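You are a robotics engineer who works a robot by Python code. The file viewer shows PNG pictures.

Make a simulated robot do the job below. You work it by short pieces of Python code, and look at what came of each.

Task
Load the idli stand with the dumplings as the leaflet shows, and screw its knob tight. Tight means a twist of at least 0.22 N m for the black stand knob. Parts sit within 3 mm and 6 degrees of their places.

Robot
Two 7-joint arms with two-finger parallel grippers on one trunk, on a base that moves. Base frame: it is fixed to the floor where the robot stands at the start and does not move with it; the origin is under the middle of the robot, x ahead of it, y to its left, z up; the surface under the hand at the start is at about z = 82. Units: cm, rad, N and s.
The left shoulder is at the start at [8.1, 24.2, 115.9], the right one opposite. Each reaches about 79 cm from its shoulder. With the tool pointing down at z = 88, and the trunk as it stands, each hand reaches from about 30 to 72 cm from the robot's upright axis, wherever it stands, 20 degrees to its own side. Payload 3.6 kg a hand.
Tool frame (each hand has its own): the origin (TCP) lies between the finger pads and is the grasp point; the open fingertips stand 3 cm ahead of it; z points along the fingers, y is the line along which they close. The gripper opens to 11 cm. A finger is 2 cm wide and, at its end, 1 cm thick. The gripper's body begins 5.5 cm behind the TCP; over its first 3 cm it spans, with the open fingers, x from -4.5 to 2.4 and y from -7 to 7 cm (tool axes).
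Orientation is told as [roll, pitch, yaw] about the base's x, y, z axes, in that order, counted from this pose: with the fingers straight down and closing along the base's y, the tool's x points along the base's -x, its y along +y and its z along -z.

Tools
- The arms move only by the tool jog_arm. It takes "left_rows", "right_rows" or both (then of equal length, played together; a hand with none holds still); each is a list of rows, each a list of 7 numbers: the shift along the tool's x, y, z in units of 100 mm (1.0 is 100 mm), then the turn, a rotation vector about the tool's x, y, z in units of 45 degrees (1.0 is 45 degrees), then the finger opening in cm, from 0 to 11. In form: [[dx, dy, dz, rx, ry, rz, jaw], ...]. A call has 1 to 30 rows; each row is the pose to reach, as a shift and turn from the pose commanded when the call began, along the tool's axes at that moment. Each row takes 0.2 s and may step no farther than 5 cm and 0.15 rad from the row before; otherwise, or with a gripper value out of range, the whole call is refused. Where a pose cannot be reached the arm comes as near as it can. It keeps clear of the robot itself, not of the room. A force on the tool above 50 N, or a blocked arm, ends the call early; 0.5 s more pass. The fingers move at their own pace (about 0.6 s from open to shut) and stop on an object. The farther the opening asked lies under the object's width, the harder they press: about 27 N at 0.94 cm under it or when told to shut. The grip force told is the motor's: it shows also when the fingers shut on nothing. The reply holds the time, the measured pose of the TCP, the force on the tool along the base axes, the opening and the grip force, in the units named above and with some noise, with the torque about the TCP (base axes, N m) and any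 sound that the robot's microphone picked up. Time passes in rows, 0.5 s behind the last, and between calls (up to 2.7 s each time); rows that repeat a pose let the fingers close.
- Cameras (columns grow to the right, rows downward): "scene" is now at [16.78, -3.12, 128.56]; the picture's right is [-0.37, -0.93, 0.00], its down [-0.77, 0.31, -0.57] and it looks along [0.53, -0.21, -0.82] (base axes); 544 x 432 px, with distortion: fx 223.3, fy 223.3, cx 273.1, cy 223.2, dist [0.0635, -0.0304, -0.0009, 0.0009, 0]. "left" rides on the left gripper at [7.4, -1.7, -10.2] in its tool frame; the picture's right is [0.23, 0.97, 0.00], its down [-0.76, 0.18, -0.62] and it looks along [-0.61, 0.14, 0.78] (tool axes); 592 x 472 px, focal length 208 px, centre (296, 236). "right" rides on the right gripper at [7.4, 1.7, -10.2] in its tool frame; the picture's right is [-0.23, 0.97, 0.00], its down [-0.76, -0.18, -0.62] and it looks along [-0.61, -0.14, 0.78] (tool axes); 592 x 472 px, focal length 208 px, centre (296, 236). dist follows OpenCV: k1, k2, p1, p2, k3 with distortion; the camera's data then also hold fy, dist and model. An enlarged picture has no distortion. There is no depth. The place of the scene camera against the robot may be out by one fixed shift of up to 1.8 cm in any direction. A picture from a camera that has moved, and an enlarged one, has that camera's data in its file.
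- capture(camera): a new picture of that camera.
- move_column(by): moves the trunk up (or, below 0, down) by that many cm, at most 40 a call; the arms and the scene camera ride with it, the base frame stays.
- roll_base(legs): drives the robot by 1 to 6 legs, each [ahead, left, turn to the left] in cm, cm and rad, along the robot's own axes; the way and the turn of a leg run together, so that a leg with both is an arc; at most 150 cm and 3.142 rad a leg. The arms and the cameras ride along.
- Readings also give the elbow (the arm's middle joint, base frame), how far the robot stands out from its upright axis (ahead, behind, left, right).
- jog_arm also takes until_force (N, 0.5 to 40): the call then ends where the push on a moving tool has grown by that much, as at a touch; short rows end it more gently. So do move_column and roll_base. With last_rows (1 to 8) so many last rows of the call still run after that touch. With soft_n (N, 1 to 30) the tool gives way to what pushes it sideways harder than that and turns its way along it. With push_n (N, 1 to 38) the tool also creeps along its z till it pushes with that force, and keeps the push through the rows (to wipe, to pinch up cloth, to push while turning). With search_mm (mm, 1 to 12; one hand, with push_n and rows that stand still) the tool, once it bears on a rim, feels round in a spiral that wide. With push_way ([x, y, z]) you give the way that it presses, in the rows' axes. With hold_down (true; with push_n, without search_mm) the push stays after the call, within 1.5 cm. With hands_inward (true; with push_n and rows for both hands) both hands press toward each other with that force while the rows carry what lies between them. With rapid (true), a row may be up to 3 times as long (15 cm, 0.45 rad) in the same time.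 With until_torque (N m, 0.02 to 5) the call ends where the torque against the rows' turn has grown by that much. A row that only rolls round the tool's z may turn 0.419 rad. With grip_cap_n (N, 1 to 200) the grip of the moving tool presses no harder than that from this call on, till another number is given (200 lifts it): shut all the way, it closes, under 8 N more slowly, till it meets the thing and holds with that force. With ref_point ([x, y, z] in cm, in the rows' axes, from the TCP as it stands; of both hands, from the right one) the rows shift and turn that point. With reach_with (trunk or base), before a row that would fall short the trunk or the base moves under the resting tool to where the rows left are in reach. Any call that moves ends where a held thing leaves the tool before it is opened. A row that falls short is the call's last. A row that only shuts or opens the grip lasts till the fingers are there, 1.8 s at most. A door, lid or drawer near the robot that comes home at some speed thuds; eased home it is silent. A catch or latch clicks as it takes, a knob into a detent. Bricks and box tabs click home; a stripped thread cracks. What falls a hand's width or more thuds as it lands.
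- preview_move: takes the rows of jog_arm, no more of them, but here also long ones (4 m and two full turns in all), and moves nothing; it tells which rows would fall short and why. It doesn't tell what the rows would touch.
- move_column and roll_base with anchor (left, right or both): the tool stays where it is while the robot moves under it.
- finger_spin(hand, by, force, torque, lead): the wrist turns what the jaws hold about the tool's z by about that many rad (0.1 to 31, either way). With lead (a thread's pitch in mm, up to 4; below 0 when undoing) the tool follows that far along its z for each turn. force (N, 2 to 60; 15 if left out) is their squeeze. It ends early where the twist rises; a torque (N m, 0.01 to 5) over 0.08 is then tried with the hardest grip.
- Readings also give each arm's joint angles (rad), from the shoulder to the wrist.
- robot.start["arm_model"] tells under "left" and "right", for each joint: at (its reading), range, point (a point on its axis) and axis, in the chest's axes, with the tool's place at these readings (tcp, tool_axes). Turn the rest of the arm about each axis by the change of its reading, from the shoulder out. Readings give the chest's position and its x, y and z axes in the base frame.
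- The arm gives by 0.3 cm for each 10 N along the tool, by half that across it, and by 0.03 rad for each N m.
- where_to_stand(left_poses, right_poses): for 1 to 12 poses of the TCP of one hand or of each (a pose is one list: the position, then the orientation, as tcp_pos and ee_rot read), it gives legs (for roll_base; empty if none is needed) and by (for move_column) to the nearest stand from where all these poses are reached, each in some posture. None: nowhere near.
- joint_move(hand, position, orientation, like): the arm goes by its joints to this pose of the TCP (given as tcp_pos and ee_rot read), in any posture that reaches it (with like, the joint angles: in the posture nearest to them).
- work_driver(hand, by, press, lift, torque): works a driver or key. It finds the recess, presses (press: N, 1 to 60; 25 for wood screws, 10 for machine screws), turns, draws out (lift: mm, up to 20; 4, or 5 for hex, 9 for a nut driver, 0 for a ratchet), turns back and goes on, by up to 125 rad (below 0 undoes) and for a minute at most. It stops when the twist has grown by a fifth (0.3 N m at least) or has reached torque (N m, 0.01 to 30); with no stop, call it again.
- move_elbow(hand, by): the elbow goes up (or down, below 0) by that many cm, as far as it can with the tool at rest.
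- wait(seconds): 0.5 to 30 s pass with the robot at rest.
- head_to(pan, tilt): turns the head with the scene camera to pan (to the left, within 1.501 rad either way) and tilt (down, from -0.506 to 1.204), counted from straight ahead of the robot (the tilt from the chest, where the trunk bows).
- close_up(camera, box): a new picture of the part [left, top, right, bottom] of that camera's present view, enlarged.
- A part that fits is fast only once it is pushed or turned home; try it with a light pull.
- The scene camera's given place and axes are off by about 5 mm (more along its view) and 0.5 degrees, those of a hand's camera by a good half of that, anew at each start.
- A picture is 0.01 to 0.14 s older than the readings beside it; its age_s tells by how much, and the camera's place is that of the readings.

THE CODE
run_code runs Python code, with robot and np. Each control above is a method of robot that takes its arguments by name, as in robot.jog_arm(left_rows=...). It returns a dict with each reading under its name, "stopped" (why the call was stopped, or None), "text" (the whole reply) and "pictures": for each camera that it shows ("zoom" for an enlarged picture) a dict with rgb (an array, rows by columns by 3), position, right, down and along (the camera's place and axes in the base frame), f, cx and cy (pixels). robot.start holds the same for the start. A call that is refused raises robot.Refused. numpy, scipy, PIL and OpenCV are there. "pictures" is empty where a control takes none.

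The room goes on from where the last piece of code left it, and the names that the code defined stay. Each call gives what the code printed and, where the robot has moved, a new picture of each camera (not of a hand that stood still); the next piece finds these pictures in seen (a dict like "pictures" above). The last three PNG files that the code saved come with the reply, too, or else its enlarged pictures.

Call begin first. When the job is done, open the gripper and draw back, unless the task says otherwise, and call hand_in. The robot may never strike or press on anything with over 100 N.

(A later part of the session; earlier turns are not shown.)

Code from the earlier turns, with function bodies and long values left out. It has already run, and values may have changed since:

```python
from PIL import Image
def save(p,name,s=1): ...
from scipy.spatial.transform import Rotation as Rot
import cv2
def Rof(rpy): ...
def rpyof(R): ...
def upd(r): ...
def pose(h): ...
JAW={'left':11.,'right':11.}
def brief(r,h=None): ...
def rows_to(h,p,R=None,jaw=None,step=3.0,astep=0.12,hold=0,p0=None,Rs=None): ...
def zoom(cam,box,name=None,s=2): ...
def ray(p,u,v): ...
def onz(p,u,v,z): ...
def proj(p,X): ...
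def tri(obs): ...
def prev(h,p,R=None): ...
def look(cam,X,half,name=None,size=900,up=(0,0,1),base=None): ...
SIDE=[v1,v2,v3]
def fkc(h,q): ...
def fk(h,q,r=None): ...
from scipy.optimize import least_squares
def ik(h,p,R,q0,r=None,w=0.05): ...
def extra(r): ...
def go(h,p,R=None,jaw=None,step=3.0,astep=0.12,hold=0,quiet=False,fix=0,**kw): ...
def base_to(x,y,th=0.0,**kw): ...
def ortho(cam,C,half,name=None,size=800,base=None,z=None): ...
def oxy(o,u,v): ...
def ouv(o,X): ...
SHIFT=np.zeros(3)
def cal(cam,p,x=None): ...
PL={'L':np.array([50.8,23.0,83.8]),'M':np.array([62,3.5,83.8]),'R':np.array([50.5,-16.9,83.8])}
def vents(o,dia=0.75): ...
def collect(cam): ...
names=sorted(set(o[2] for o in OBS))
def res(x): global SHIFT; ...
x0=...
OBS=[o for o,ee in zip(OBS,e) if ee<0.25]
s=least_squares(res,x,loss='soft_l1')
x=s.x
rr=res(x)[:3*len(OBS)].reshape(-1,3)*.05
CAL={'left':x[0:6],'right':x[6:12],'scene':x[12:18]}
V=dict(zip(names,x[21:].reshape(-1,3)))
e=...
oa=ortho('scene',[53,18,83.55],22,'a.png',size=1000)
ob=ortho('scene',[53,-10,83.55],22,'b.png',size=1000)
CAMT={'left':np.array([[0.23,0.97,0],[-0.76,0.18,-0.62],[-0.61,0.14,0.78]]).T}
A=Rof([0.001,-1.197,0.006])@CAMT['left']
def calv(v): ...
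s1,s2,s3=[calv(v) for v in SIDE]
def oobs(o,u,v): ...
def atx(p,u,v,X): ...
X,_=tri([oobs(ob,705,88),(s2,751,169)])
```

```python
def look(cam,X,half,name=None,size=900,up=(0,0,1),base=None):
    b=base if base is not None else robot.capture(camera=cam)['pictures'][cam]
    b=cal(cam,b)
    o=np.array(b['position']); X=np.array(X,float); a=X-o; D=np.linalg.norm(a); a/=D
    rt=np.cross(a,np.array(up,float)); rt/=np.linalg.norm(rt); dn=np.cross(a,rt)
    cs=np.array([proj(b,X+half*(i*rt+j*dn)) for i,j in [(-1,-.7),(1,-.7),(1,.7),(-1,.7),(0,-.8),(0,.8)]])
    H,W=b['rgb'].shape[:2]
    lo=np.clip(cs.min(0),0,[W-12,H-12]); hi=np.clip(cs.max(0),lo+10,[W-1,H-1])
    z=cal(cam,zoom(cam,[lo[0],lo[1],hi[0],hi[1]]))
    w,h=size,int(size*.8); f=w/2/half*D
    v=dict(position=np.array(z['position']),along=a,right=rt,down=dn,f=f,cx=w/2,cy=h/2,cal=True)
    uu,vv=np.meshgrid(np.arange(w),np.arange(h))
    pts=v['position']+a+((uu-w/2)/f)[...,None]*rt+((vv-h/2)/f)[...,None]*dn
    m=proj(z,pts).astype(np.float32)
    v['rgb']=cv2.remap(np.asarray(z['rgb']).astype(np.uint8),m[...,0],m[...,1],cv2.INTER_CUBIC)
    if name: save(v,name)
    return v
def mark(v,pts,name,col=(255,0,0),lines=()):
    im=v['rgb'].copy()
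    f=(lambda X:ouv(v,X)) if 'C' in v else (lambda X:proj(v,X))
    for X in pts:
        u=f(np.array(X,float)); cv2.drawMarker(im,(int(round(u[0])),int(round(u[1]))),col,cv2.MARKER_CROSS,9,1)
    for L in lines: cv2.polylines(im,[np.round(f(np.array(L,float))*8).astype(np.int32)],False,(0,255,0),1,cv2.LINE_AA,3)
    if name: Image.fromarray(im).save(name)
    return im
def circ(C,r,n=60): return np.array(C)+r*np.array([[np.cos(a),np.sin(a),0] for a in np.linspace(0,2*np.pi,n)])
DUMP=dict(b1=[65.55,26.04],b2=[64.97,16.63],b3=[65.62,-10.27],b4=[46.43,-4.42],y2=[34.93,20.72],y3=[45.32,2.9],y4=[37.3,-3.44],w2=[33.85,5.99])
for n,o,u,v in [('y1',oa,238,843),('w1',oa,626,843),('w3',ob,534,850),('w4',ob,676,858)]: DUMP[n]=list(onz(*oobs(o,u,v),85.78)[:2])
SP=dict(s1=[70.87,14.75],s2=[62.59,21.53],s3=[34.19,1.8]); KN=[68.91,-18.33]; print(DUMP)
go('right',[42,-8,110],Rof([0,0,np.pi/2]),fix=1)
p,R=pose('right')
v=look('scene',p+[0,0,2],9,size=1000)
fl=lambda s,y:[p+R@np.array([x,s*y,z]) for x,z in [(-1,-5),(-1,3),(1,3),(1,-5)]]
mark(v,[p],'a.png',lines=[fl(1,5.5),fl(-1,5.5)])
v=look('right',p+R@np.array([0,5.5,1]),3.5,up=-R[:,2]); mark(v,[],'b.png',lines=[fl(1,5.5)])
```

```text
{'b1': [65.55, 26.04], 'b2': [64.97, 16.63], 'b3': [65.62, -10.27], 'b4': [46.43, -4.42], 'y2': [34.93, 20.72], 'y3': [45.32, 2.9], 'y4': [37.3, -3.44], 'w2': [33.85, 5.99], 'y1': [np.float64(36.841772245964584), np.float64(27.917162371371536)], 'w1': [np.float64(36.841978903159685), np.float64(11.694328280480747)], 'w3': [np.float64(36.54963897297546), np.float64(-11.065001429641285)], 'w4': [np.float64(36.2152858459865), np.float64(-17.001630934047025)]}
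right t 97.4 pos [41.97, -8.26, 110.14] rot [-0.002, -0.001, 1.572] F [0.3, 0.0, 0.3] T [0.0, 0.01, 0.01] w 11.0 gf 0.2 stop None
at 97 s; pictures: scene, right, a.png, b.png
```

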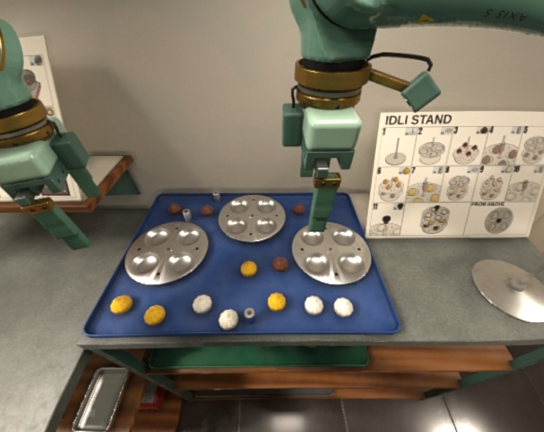

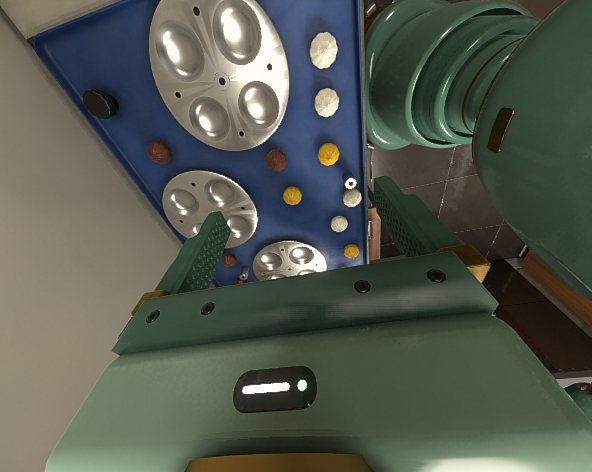

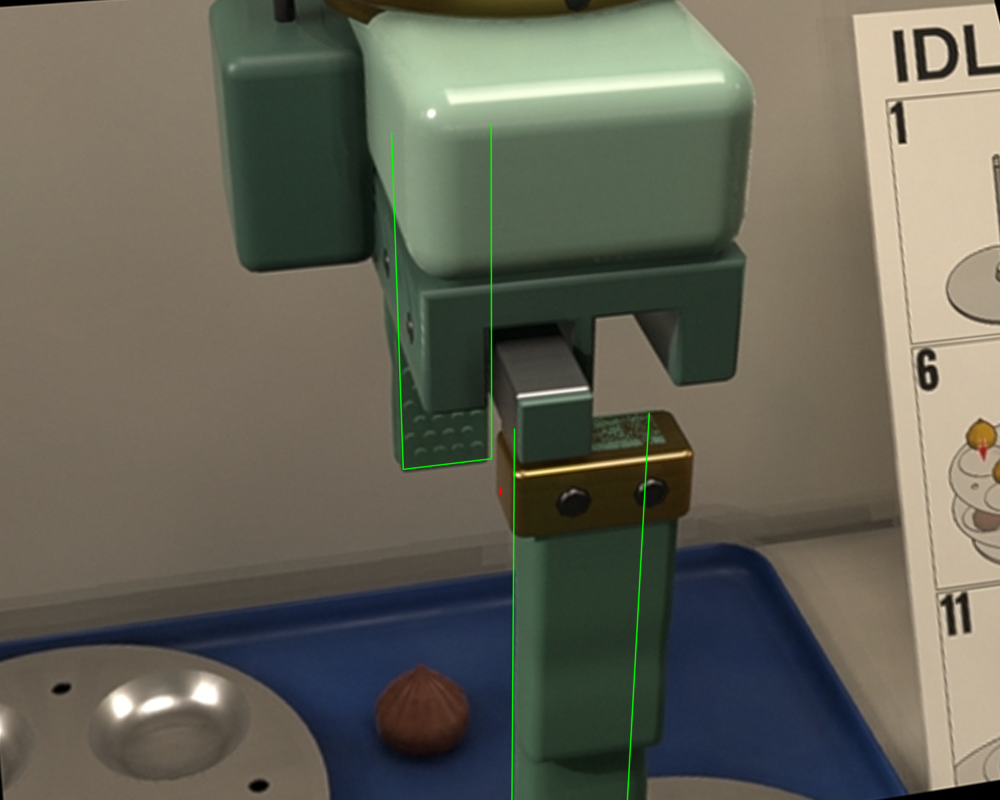

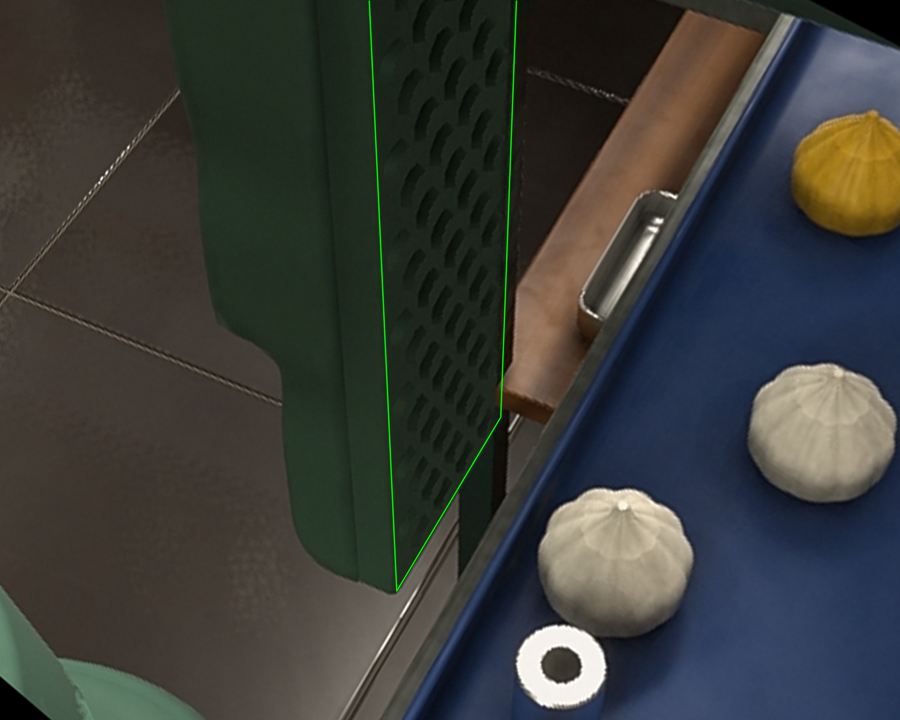

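```python
go('right',[42,-22,110],Rof([0,0,np.pi/2]),quiet=True); go('left',[42,18,110],Rof([0,0,-np.pi/2]),quiet=True)
base_to(-5,-54.5)
upd(robot.head_to(pan=0,tilt=0.95)); r=upd(robot.wait(seconds=.6)); brief(r)
ST=np.array([40.9,-54.8,100.0])
va=look('scene',ST+[0,0,-8],12,'a.png'); vb=look('right',ST+[0,0,-8],12,'b.png'); vc=look('left',ST+[0,0,-8],12,'c.png')
```

```text
base [-4.33, -54.58, 0.0] None
left t 105.2 pos [40.71, -34.53, 110.03] rot [0.003, 0.002, -1.564] F [0.7, 0.0, 0.0] T [-0.01, -0.01, -0.01] w 11.0 gf 0.1 stop None
right t 105.2 pos [41.37, -74.28, 109.85] rot [-0.003, -0.002, 1.578] F [0.3, -0.2, -0.1] T [-0.02, 0.0, -0.01] w 11.0 gf 0.1 stop None
at 105 s; pictures: scene, right, left, a.png, b.png, c.png
```

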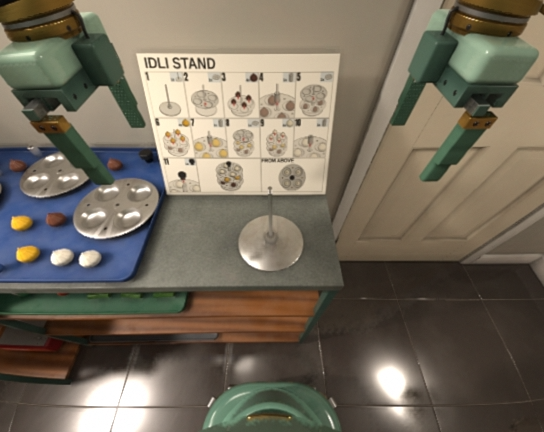

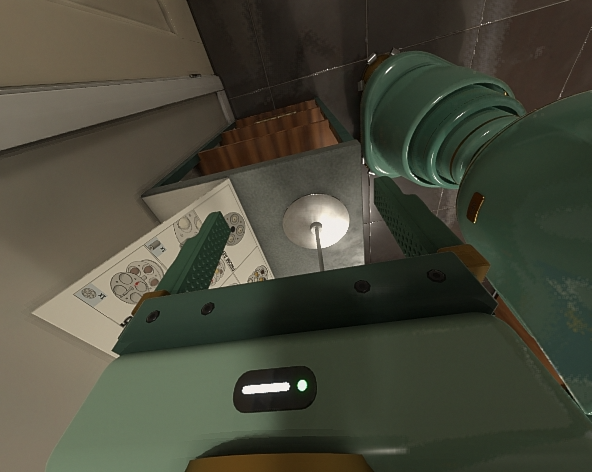

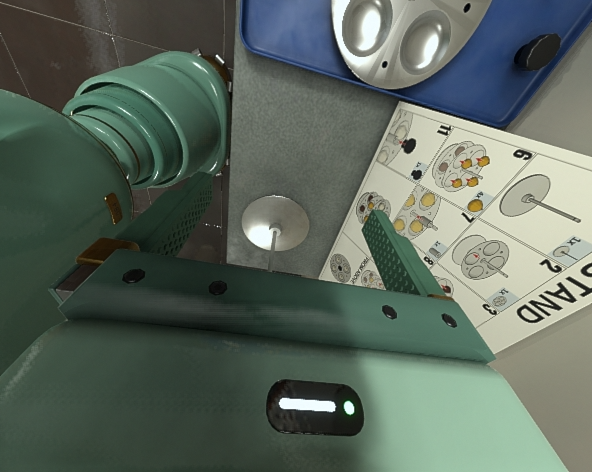

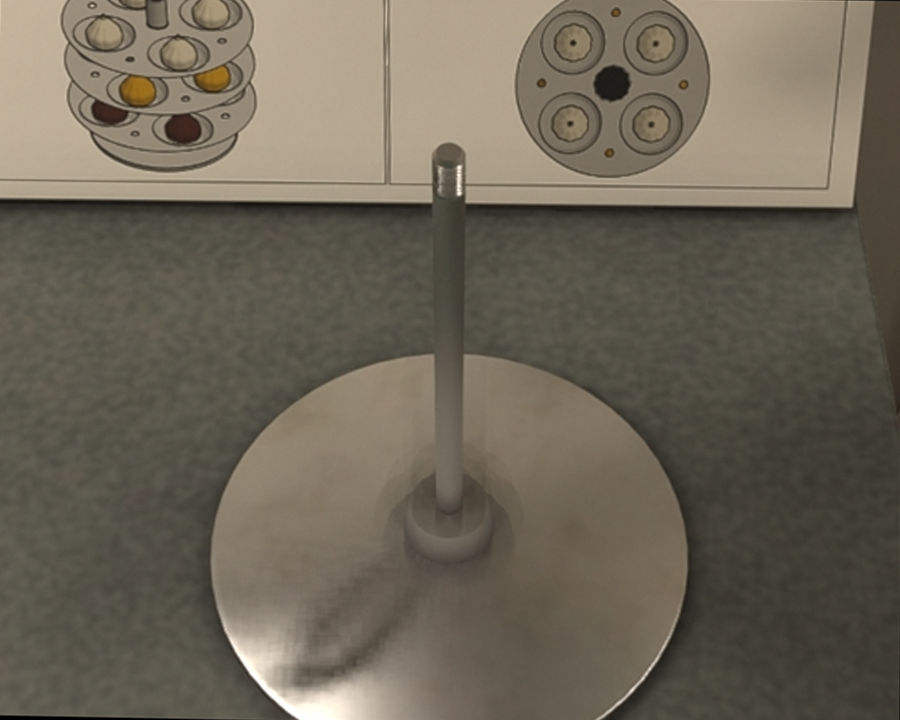

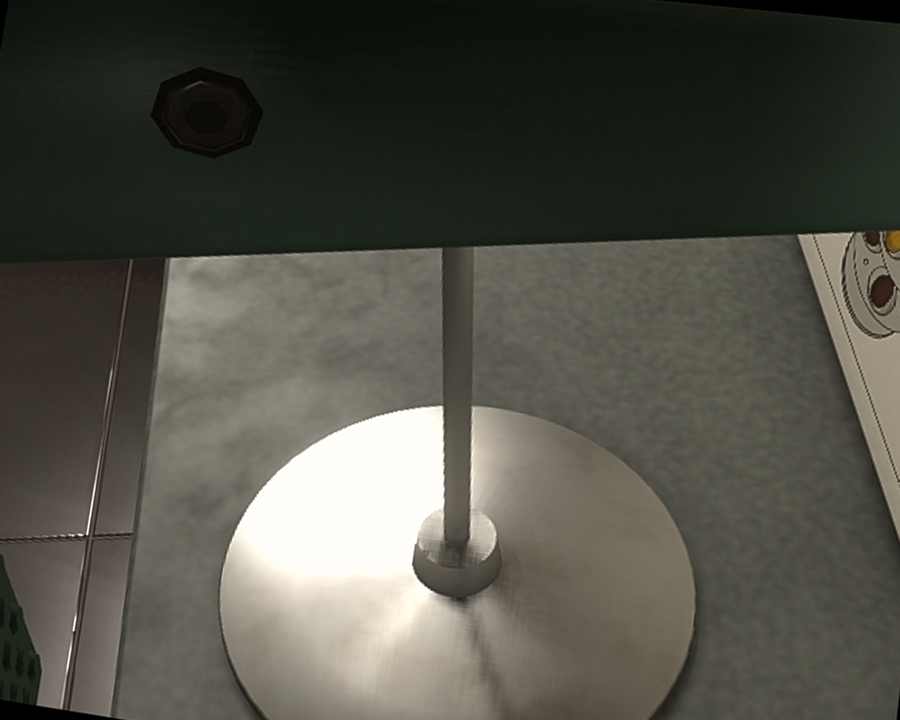

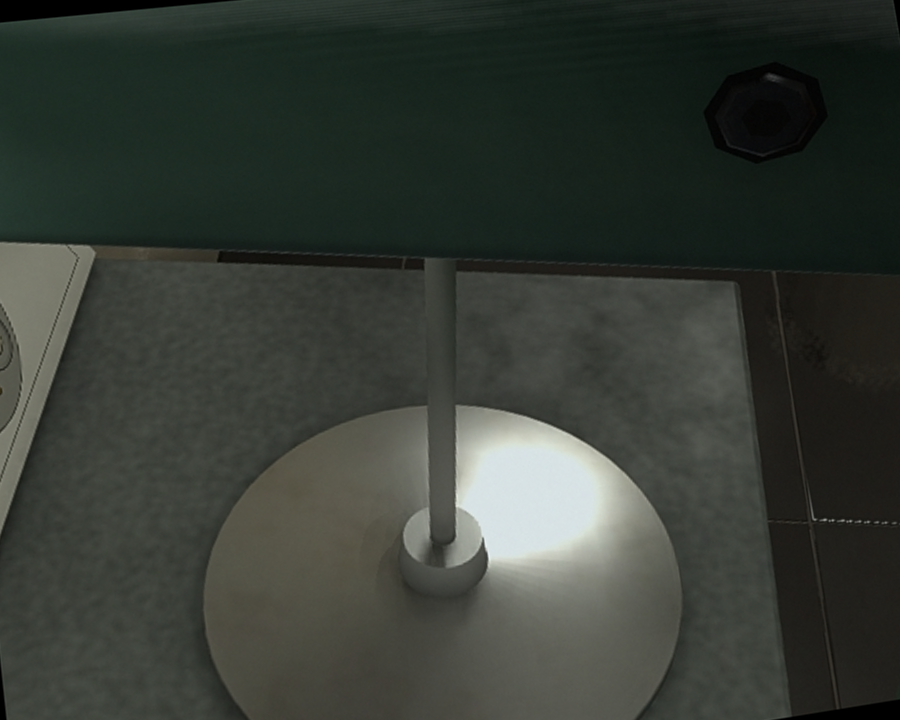

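```python
print('boss top',tri([(va,449,506),(vb,457,538),(vc,442,536)]))
B,_=tri([(va,449,506),(vb,457,538),(vc,442,536)])
print('rod top',atx(va,449,154,B), 'thread end',atx(va,449,190,B))
print('rod x up',atx(vb,458,250,B),atx(vc,440.5,260,B))
print('rod dia',np.linalg.norm(atx(va,433,220,B)-atx(va,465,220,B)))
v=look('scene',[B[0],B[1],99.3],2,'a.png')
o=ortho('scene',[B[0],B[1],82.4],9,'b.png')
print(onz(cal('scene',seen['scene']),137,54,108),onz(cal('scene',seen['scene']),326,195,82))
```

```text
boss top (array([ 41.14, -54.81,  84.3 ]), [0.05, 0.05, 0.03])
rod top [ 41.13 -54.77  99.56] thread end [ 41.13 -54.77  98.35]
rod x up [ 41.1  -54.81  95.91] [ 41.14 -54.81  95.53]
rod dia 0.7738802528726757
[ 70.96 -26.77 108.  ] [ 55.6  -69.48  82.  ]
at 105 s; pictures: a.png, b.png
```

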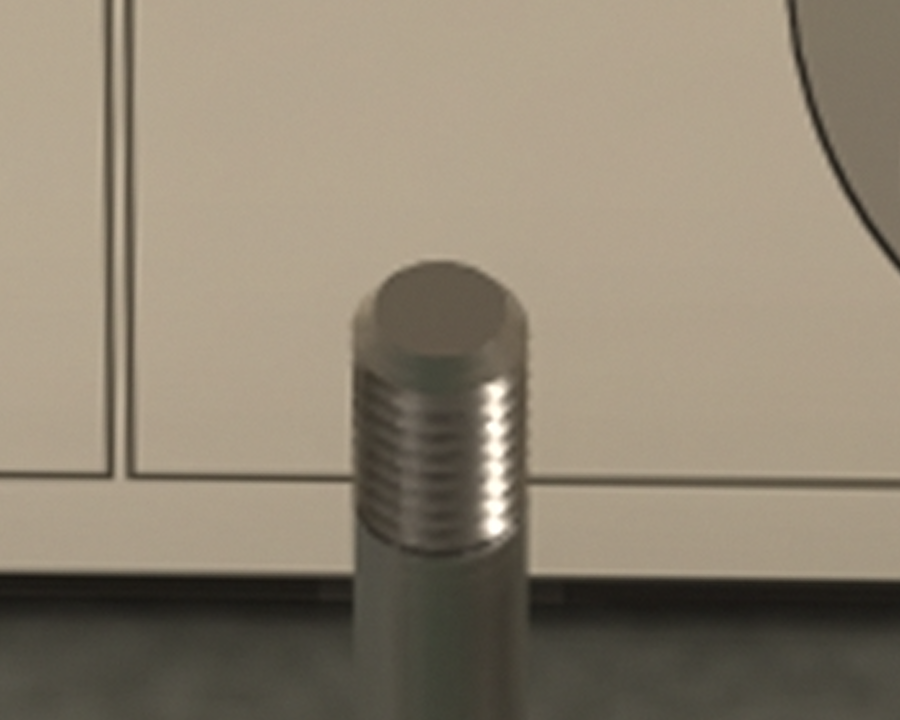

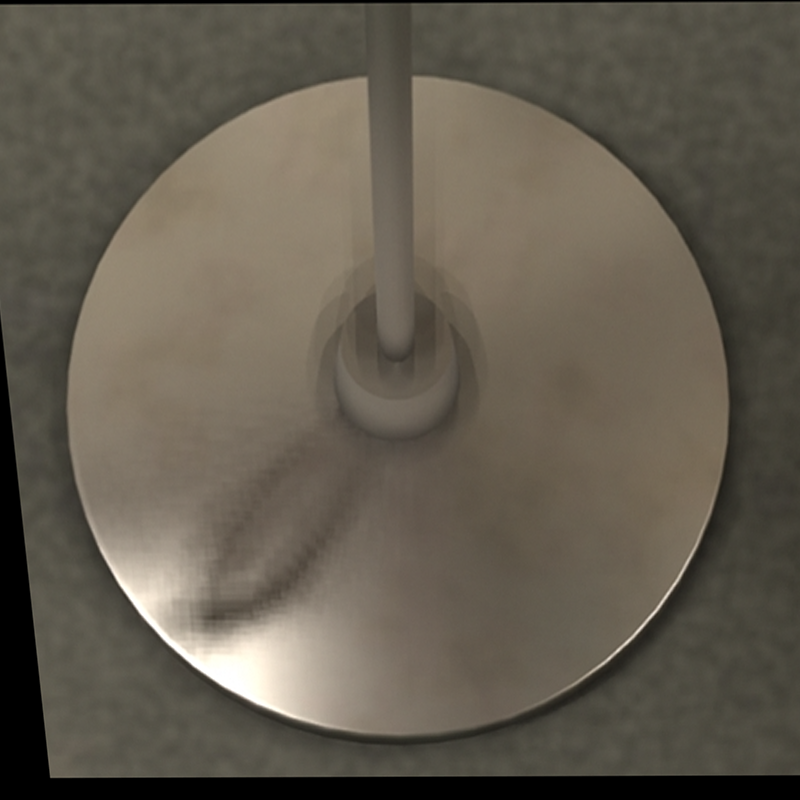

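```python
ROD=np.array([41.13,-54.80,99.55])
def go2(pl,Rl,pr,Rr,jl=None,jr=None,step=3.0,astep=0.12,hold=0,fix=0,quiet=False,**kw):
    if jl is not None: JAW['left']=jl
    if jr is not None: JAW['right']=jr
    def mk(hold):
        a=rows_to('left',pl,Rl,step=step,astep=astep); b=rows_to('right',pr,Rr,step=step,astep=astep); n=max(len(a),len(b))
        f=lambda e:[[x*(i+1)/n for x in e[:6]]+[e[6]] for i in range(n)]+[e]*hold
        return f(a[-1]),f(b[-1])
    for k in range(4):
        a,b=mk(hold); r=upd(robot.jog_arm(left_rows=a[:30],right_rows=b[:30],**kw)); extra(r)
        if len(a)<=30 or r['stopped']: break
    for k in range(fix):
        if r['stopped']: break
        r=upd(robot.wait(seconds=.5))
        if max(np.linalg.norm(pose('left')[0]-pl),np.linalg.norm(pose('right')[0]-pr))<0.06: break
        a,b=mk(1); r=upd(robot.jog_arm(left_rows=a,right_rows=b,**kw)); extra(r)
    if not quiet: brief(r)
    return r
TILT=np.radians(4); ZC=1.9   # rim is ZC ahead of the TCP
def rimposes(C,al,w,gap):
    """al: yaw of the hands' axis (0: left hand at +y, positive = counter-clockwise)"""
    out=[]; d=np.sqrt(9.5**2-(w/2)**2)+gap
    for yaw in (al-np.pi/2,al+np.pi/2):
        R=Rof([0,0,yaw]); u=R[:,0]
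        R=R@Rot.from_rotvec([0,-TILT,0]).as_matrix()
        out+= [np.array(C)+u*d-R@np.array([-1,0,ZC]),R]
    return out
a=rimposes(PL['M'],0,10,0.45); print(a[0],a[2],a[1])
base_to(-3,1.5)
upd(robot.head_to(pan=0,tilt=0.8))
a=rimposes(PL['M']+[0,0,9],0,10,0.45)
r=go2(*a,jl=10,jr=10,fix=1); print(r['text'])
```

```text
[62.71 12.92 85.37] [62.71 -6.4  85.37] [[-0.    1.    0.  ]
 [ 1.    0.   -0.07]
 [-0.07  0.   -1.  ]]
base [-3.58, 1.57, 0.006] None
left t 114.5 pos [62.66, 13.06, 94.45] rot [0.001, -0.072, -1.57] F [0.2, 0.5, 0.5] T [0.03, -0.03, -0.02] w 10.01 gf 0.1 stop None
right t 114.5 pos [62.98, -6.54, 94.15] rot [-0.007, -0.073, 1.567] F [-0.2, -0.4, 0.9] T [0.01, -0.03, -0.01] w 10.0 gf 0.0 stop None
time_s: 114.5
left_tcp_pos: [62.66, 13.06, 94.45]
left_ee_rot: [0.001, -0.072, -1.57]
left_wrist_force: [0.2, 0.5, 0.5]
left_torque: [0.03, -0.03, -0.02]
left_grip_width: 10.01
left_grip_force: 0.1
left_joint angles: [1.642, 0.066, -1.297, 0.592, 1.984, -1.944, -0.445]
left_elbow: [35.61, 25.57, 112.51]
right_tcp_pos: [62.98, -6.54, 94.15]
right_ee_rot: [-0.007, -0.073, 1.567]
right_wrist_force: [-0.2, -0.4, 0.9]
right_torque: [0.01, -0.03, -0.01]
right_grip_width: 10.0
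right_grip_force: 0.0
right_joint angles: [1.716, 0.017, -1.566, 0.531, 2.18, -1.815, -0.475]
right_elbow: [36.4, -20.03, 114.27]
left joints allow a turn about the tool's z of: [2.618, -3.491]
right joints allow a turn about the tool's z of: [3.665, -2.443]
trunk travel left (down, up): [-26.8, 49.5]
robot x, y, heading: [-3.58, 1.53, 0.006]
stands out: [72.8, 30.7, 30.7, 29.7]
chest position: [2.93, 1.52, 115.47]
chest axes: [[0.9839, 0.0122, -0.1785], [-0.0124, 0.9999, -0.0001], [0.1785, 0.0023, 0.9839]]
head pan, tilt: [0.0, 0.799]
at 115 s; pictures: scene, right, left
```

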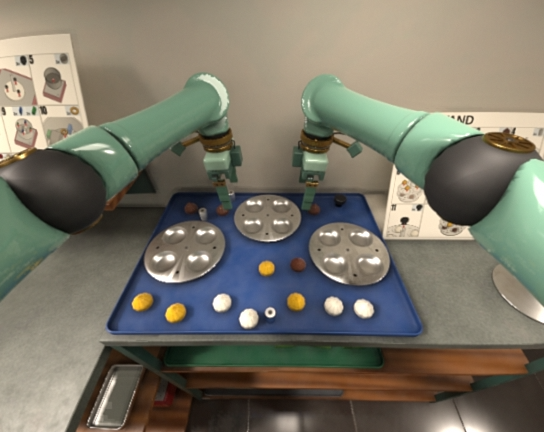

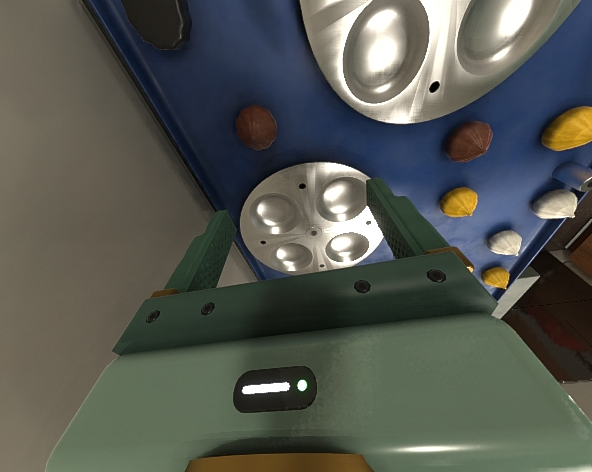

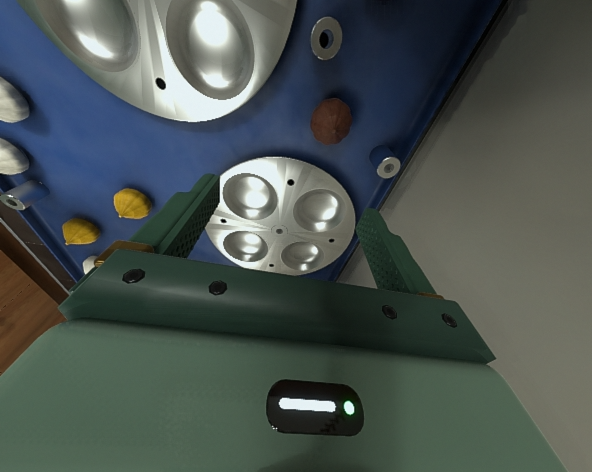

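```python
for i in range(3): r=upd(robot.wait(seconds=.7)); brief(r)
print(a[0],a[2])
upd(robot.head_to(pan=0,tilt=1.2)); p=cal('scene',robot.capture(camera='scene')['pictures']['scene']); save(p,'a.png',2); pdown=p
```

```text
left t 115.2 pos [62.66, 13.07, 94.44] rot [0.001, -0.072, -1.57] F [0.0, 0.4, -0.7] T [-0.02, 0.0, -0.01] w 10.01 gf 0.1 stop None
right t 115.2 pos [62.99, -6.55, 94.15] rot [-0.007, -0.073, 1.567] F [0.1, -0.1, 0.3] T [-0.02, 0.0, -0.02] w 10.0 gf 0.0 stop None
left t 115.9 pos [62.66, 13.06, 94.44] rot [0.001, -0.072, -1.57] F [0.6, -0.5, 0.1] T [0.02, 0.01, 0.03] w 10.01 gf 0.0 stop None
right t 115.9 pos [62.98, -6.55, 94.15] rot [-0.007, -0.073, 1.567] F [0.5, -1.2, 0.0] T [-0.02, 0.02, 0.02] w 10.0 gf 0.1 stop None
left t 116.6 pos [62.66, 13.06, 94.44] rot [0.001, -0.072, -1.57] F [-0.6, 0.1, -0.6] T [0.0, 0.02, 0.03] w 10.01 gf 0.2 stop None
right t 116.6 pos [62.98, -6.55, 94.15] rot [-0.007, -0.073, 1.567] F [0.4, -0.2, -0.6] T [-0.01, -0.02, 0.05] w 10.0 gf 0.0 stop None
[62.71 12.92 94.37] [62.71 -6.4  94.37]
at 118 s; pictures: scene, a.png
```

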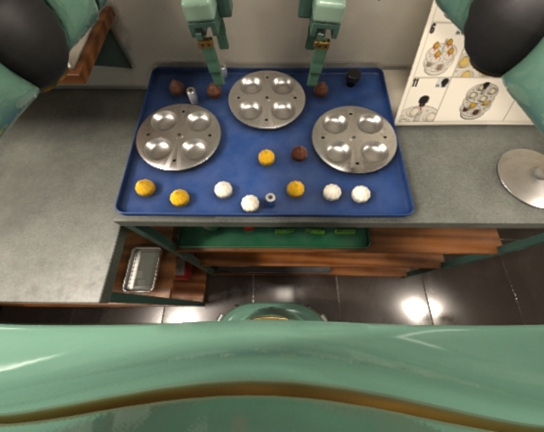

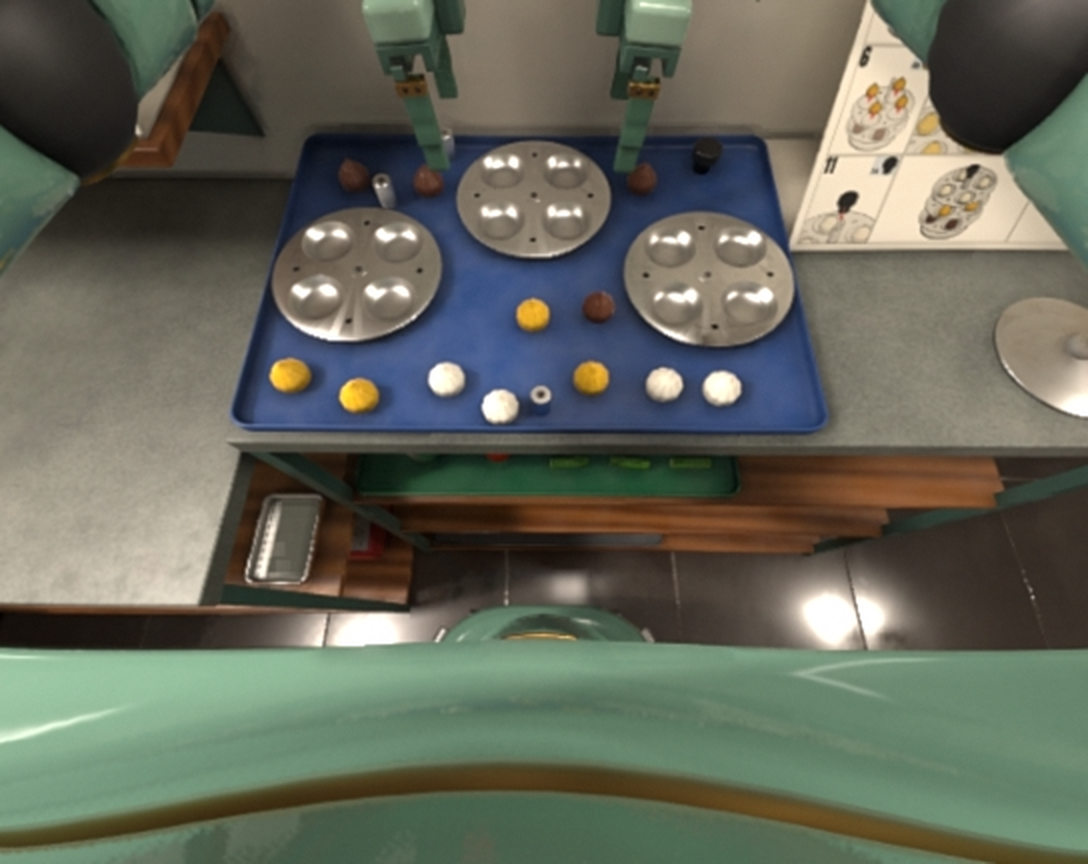

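```python
print(onz(pdown,272,303,20),onz(pdown,272,275,15),onz(pdown,100,303,82))
upd(robot.head_to(pan=0,tilt=0.85))
a=rimposes(PL['M']+[-6,0,9],0,10,0.45); go2(*a,quiet=True)
base_to(2,1.5)
a=rimposes(PL['M']+[0,0,5],0,10,0.45)
for i in range(5):
    r=go2(*a,hold=1,quiet=True); print(pose('left')[0]-a[0],pose('right')[0]-a[2],r['left_ee_rot'],r['right_ee_rot'],r['chest position'])
```

```text
[16.19  1.56 20.  ] [28.94  1.81 15.  ] [14.29 31.67 82.  ]
base [2.48, 1.51, 0.009] None
[-0.09  0.04 -0.12] [ 0.15  0.01 -0.06] [0.0, -0.073, -1.577] [0.001, -0.072, 1.57] [8.73, 1.65, 115.4]
[-0.    0.15  0.01] [-0.01  0.15 -0.15] [-0.003, -0.063, -1.57] [0.001, -0.072, 1.57] [8.72, 1.67, 115.4]
[-0.06 -0.18 -0.03] [-0.09 -0.06 -0.06] [0.007, -0.074, -1.569] [0.003, -0.061, 1.577] [8.72, 1.65, 115.4]
[-0.06  0.04  0.07] [-0.14 -0.01  0.09] [-0.001, -0.071, -1.569] [-0.004, -0.07, 1.568] [8.72, 1.67, 115.4]
[-0.05  0.04  0.06] [0.08 0.03 0.04] [-0.001, -0.071, -1.569] [-0.004, -0.07, 1.568] [8.73, 1.66, 115.4]
at 125 s; pictures: scene, right, left
```

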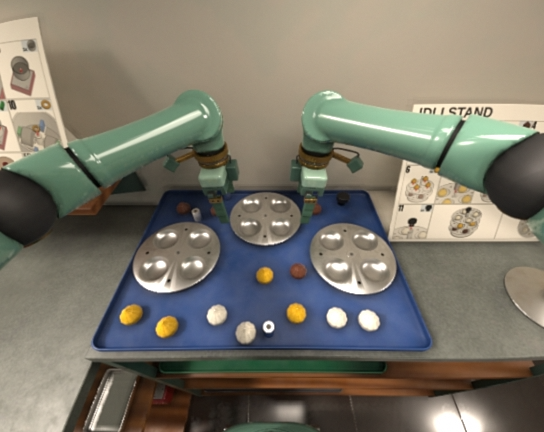

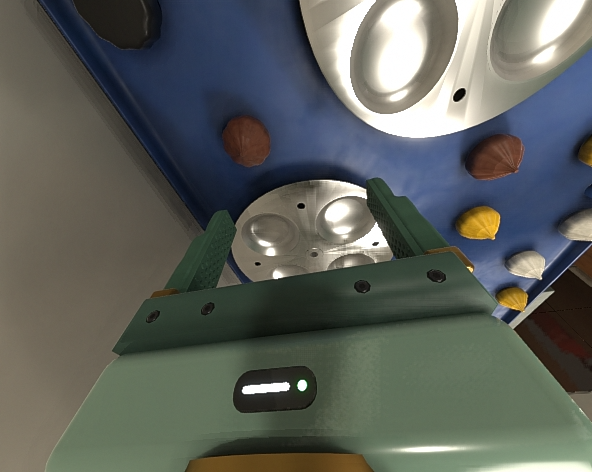

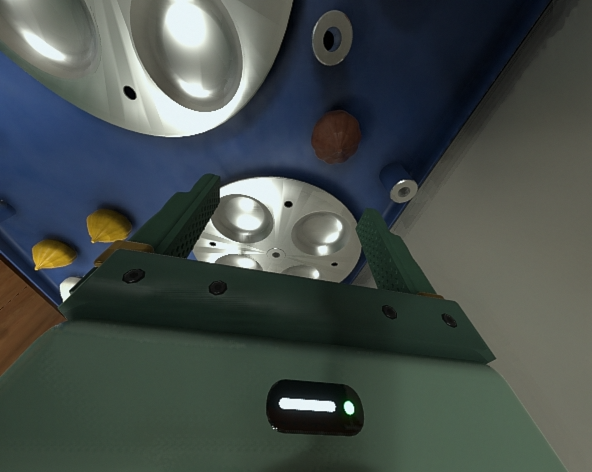

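```python
ZC=2.1
a=rimposes(PL['M'],0,10,0.45)
r=go2(*a,step=1.0,until_force=5)
print(a[0],a[2])
look('scene',PL['M'],15,'a.png',size=1000)
```

```text
left t 127.2 pos [62.68, 12.88, 85.65] rot [-0.001, -0.071, -1.569] F [-0.1, 0.4, 0.5] T [-0.01, 0.01, 0.03] w 10.01 gf 0.0 stop None
right t 127.2 pos [62.62, -6.55, 85.68] rot [0.003, -0.07, 1.569] F [0.8, -0.2, -0.7] T [0.02, 0.0, 0.0] w 10.0 gf 0.1 stop None
[62.71 12.93 85.57] [62.71 -6.41 85.57]
at 127 s; pictures: scene, right, left, a.png
```

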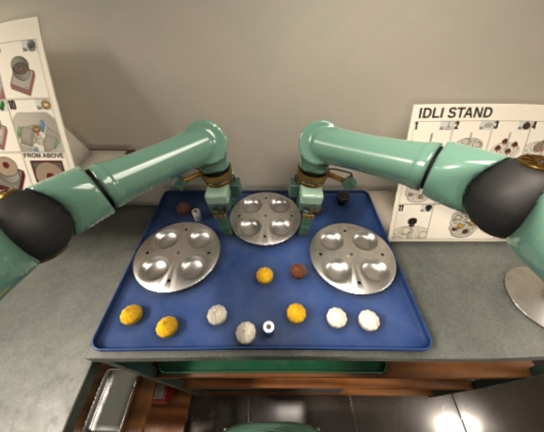

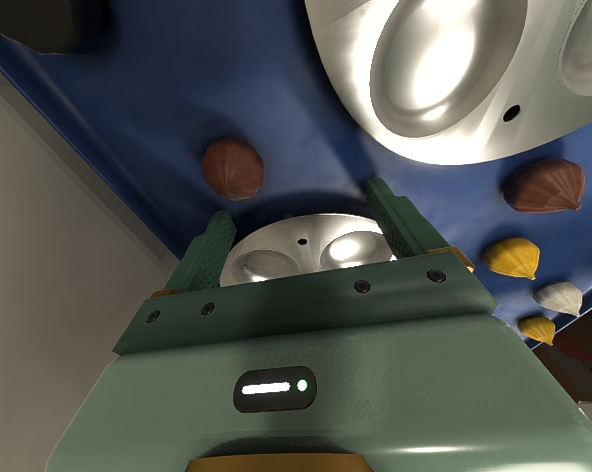

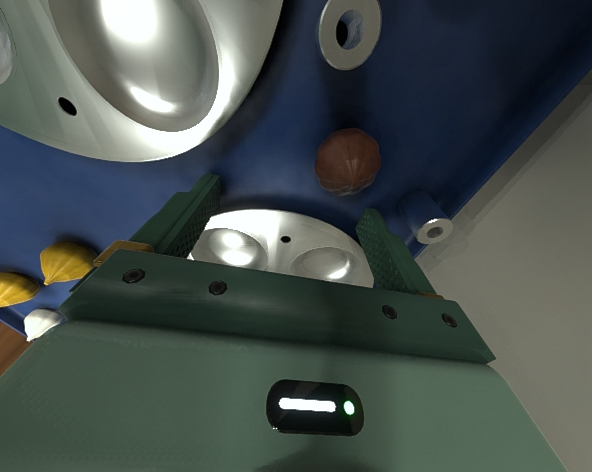

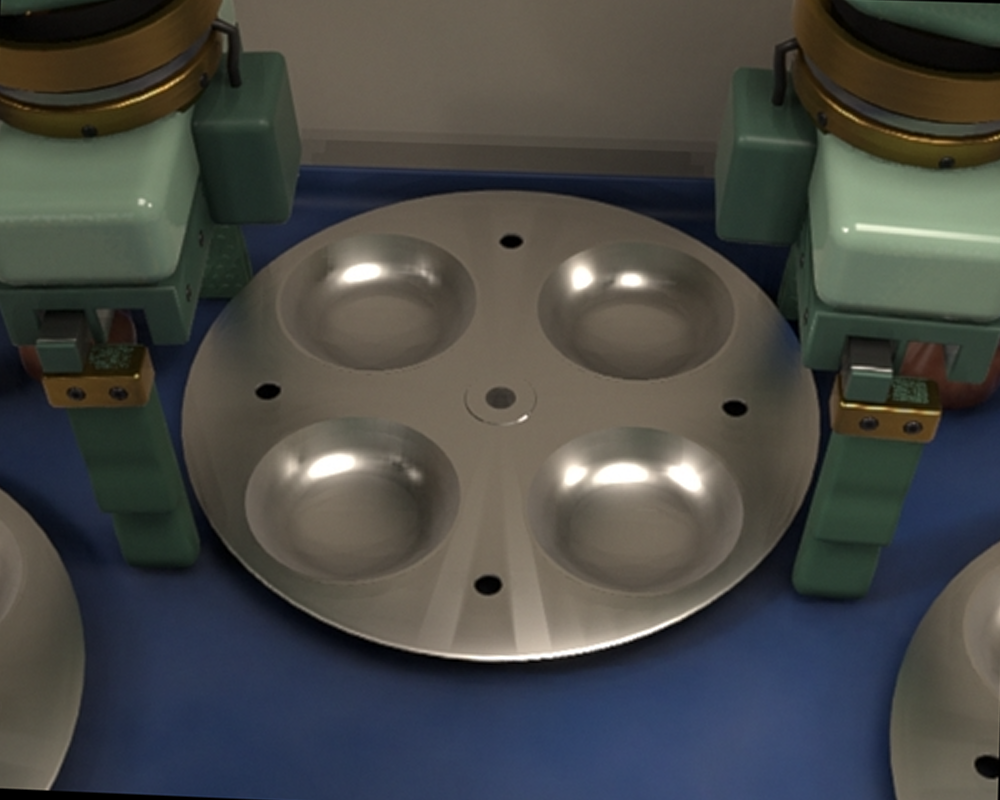

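```python
a=rimposes(PL['M'],0,10,0.1)
r=go2(*a,step=0.2,until_force=4)
def mid():
    return np.mean([pose(h)[0]+pose(h)[1]@np.array([-1,0,ZC]) for h in ('left','right')],0)
def carry(d=(0,0,0),w=(0,0,0),n=None,step=1.0,astep=0.04,hold=1,F=10,inward=True,quiet=False,**kw):
    d=np.array(d,float); w=np.array(w,float); M=mid()
    if n is None: n=int(max(1,np.ceil(np.linalg.norm(d)/step),np.ceil(np.linalg.norm(w)/astep)))
    rows={}
    for h in ('left','right'):
        p,R=pose(h)
        rs=[[float(x) for x in np.r_[R.T@d/10*(i+1)/n,R.T@w/(np.pi/4)*(i+1)/n,JAW[h]]] for i in range(n)]
        rows[h+'_rows']=rs+[rs[-1]]*hold
    p,R=pose('right')
    if inward: kw.update(hands_inward=True,push_n=F)
    r=upd(robot.jog_arm(**rows,ref_point=[float(x) for x in R.T@(M-p)],**kw)); extra(r)
    if not quiet: brief(r); print('mid',mid(),'span',np.linalg.norm(pose('left')[0]-pose('right')[0]).round(2))
    return r
r=carry(hold=8)
look('scene',PL['M'],15,'a.png',size=1000)
```

```text
left t 128.3 pos [62.89, 12.62, 85.52] rot [-0.003, -0.062, -1.57] F [-0.5, 0.1, 0.7] T [-0.01, 0.04, -0.02] w 10.01 gf 0.5 stop None
right t 128.3 pos [62.65, -6.19, 85.49] rot [-0.003, -0.07, 1.578] F [0.5, 0.6, -0.1] T [0.0, 0.0, 0.04] w 10.0 gf 0.0 stop None
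  >> left_mean force: [-0.53, 8.55, 1.01] | right_mean force: [-0.21, -8.82, 0.46]
left t 130.2 pos [62.66, 12.42, 85.47] rot [-0.002, -0.053, -1.567] F [-1.7, 10.1, 1.5] T [0.2, 0.02, -0.07] w 10.02 gf 1.2 stop None
right t 130.2 pos [62.73, -5.93, 85.69] rot [-0.005, -0.057, 1.575] F [-0.7, -10.1, 1.2] T [-0.2, 0.03, 0.05] w 10.05 gf 1.0 stop None
mid [62.7   3.25 83.54] span 18.35
at 130 s; pictures: scene, right, left, a.png
```

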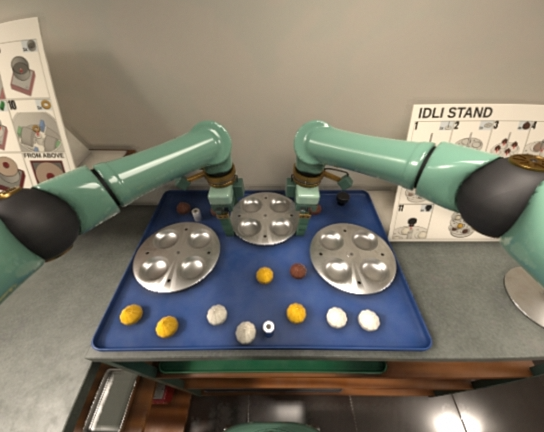

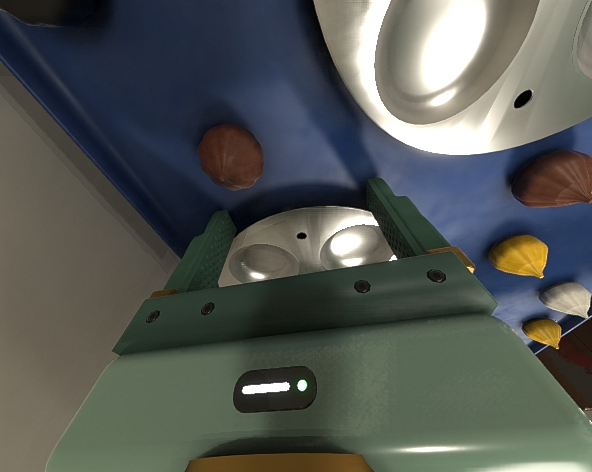

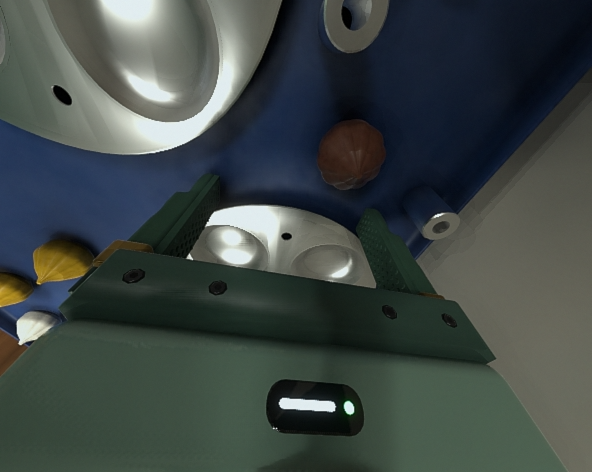

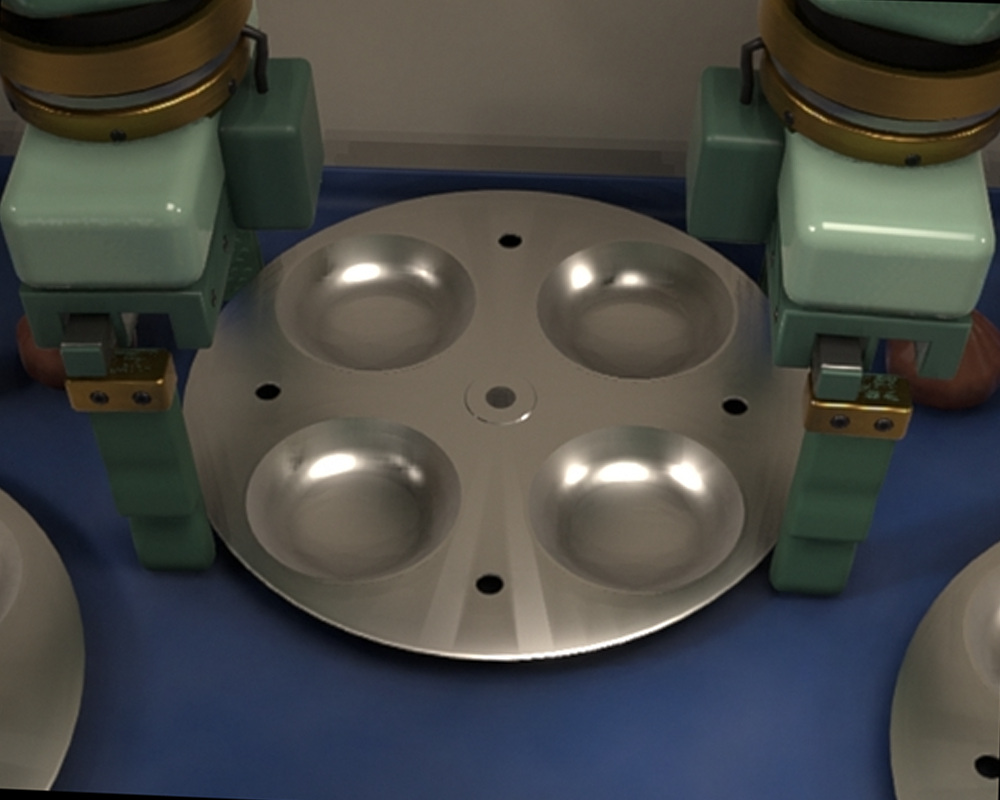

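```python
def platepose(C,yaw,cams=('scene',),name=None,tol=1.6,pr=True,fixz=False):
    obs=[]
    for cam in cams:
        o=ortho(cam,C,10.2,size=800)
        if cam==cams[0]: o0=o
        for X in vents(o):
            for j in range(4):
                E=np.array(C)+7.01*np.array([np.cos(yaw+j*np.pi/2),np.sin(yaw+j*np.pi/2),0])
                if np.linalg.norm(X-E)<tol: obs.append((j,*ray(o['zc'],*proj(o['zc'],X)),cam))
    def f(x):
        R=Rot.from_rotvec([x[3],x[4],0]).as_matrix()
        return np.r_[np.concatenate([np.cross(x[:3]+R@(7.01*np.array([np.cos(x[5]+j*np.pi/2),np.sin(x[5]+j*np.pi/2),0]))-o,d)*(1 if c=='scene' else .4) for j,o,d,c in obs]),(x[2]-C[2])*(5 if fixz else .01),x[3:5]*(50 if fixz else .1)]
    s=least_squares(f,np.r_[C,0,0,yaw]); x=s.x
    if pr: print('plate',x[:3],'tilt deg',np.degrees(x[3:5]),'yaw deg',np.degrees(x[5]).round(2),'n',len(obs),'res',np.abs(s.fun[:-3]).max().round(3))
    if name: save(o0,name)
    return x,o0
r=carry([0,0,1.2],step=.25,F=12,hold=3)
x,o=platepose(mid(),0,name='a.png')
r=upd(robot.wait(seconds=4)); brief(r); extra(r)
x,o=platepose(mid(),0,cams=('scene','left','right'))
```

```text
>> left_mean force: [-1.26, 12.2, -0.89] | right_mean force: [0.92, -12.28, -0.85]
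left t 132.0 pos [62.87, 12.38, 86.57] rot [-0.004, -0.047, -1.569] F [-0.6, 11.7, 0.6] T [0.22, -0.01, -0.09] w 10.11 gf 2.1 stop None
right t 132.0 pos [62.98, -5.82, 86.82] rot [-0.005, -0.055, 1.573] F [0.6, -12.4, -0.3] T [-0.27, 0.02, 0.0] w 10.08 gf 2.4 stop None
mid [62.93  3.29 84.65] span 18.2
plate [62.84  3.24 84.7 ] tilt deg [0.02 0.14] yaw deg 0.87 n 4 res 0.01
left t 136.0 pos [62.86, 12.36, 86.56] rot [-0.004, -0.049, -1.569] F [-0.6, 11.7, -0.9] T [0.24, 0.0, -0.05] w 10.11 gf 2.3 stop None
right t 136.0 pos [62.97, -5.84, 86.78] rot [-0.005, -0.055, 1.573] F [0.9, -11.7, -1.7] T [-0.19, 0.0, -0.05] w 10.08 gf 2.0 stop None
  >> left_mean force: [-0.78, 11.86, -0.66] | right_mean force: [0.86, -11.85, -0.58]
plate [62.94  3.23 84.57] tilt deg [0.19 0.05] yaw deg 0.88 n 6 res 0.034
at 136 s; pictures: scene, right, left, a.png
```

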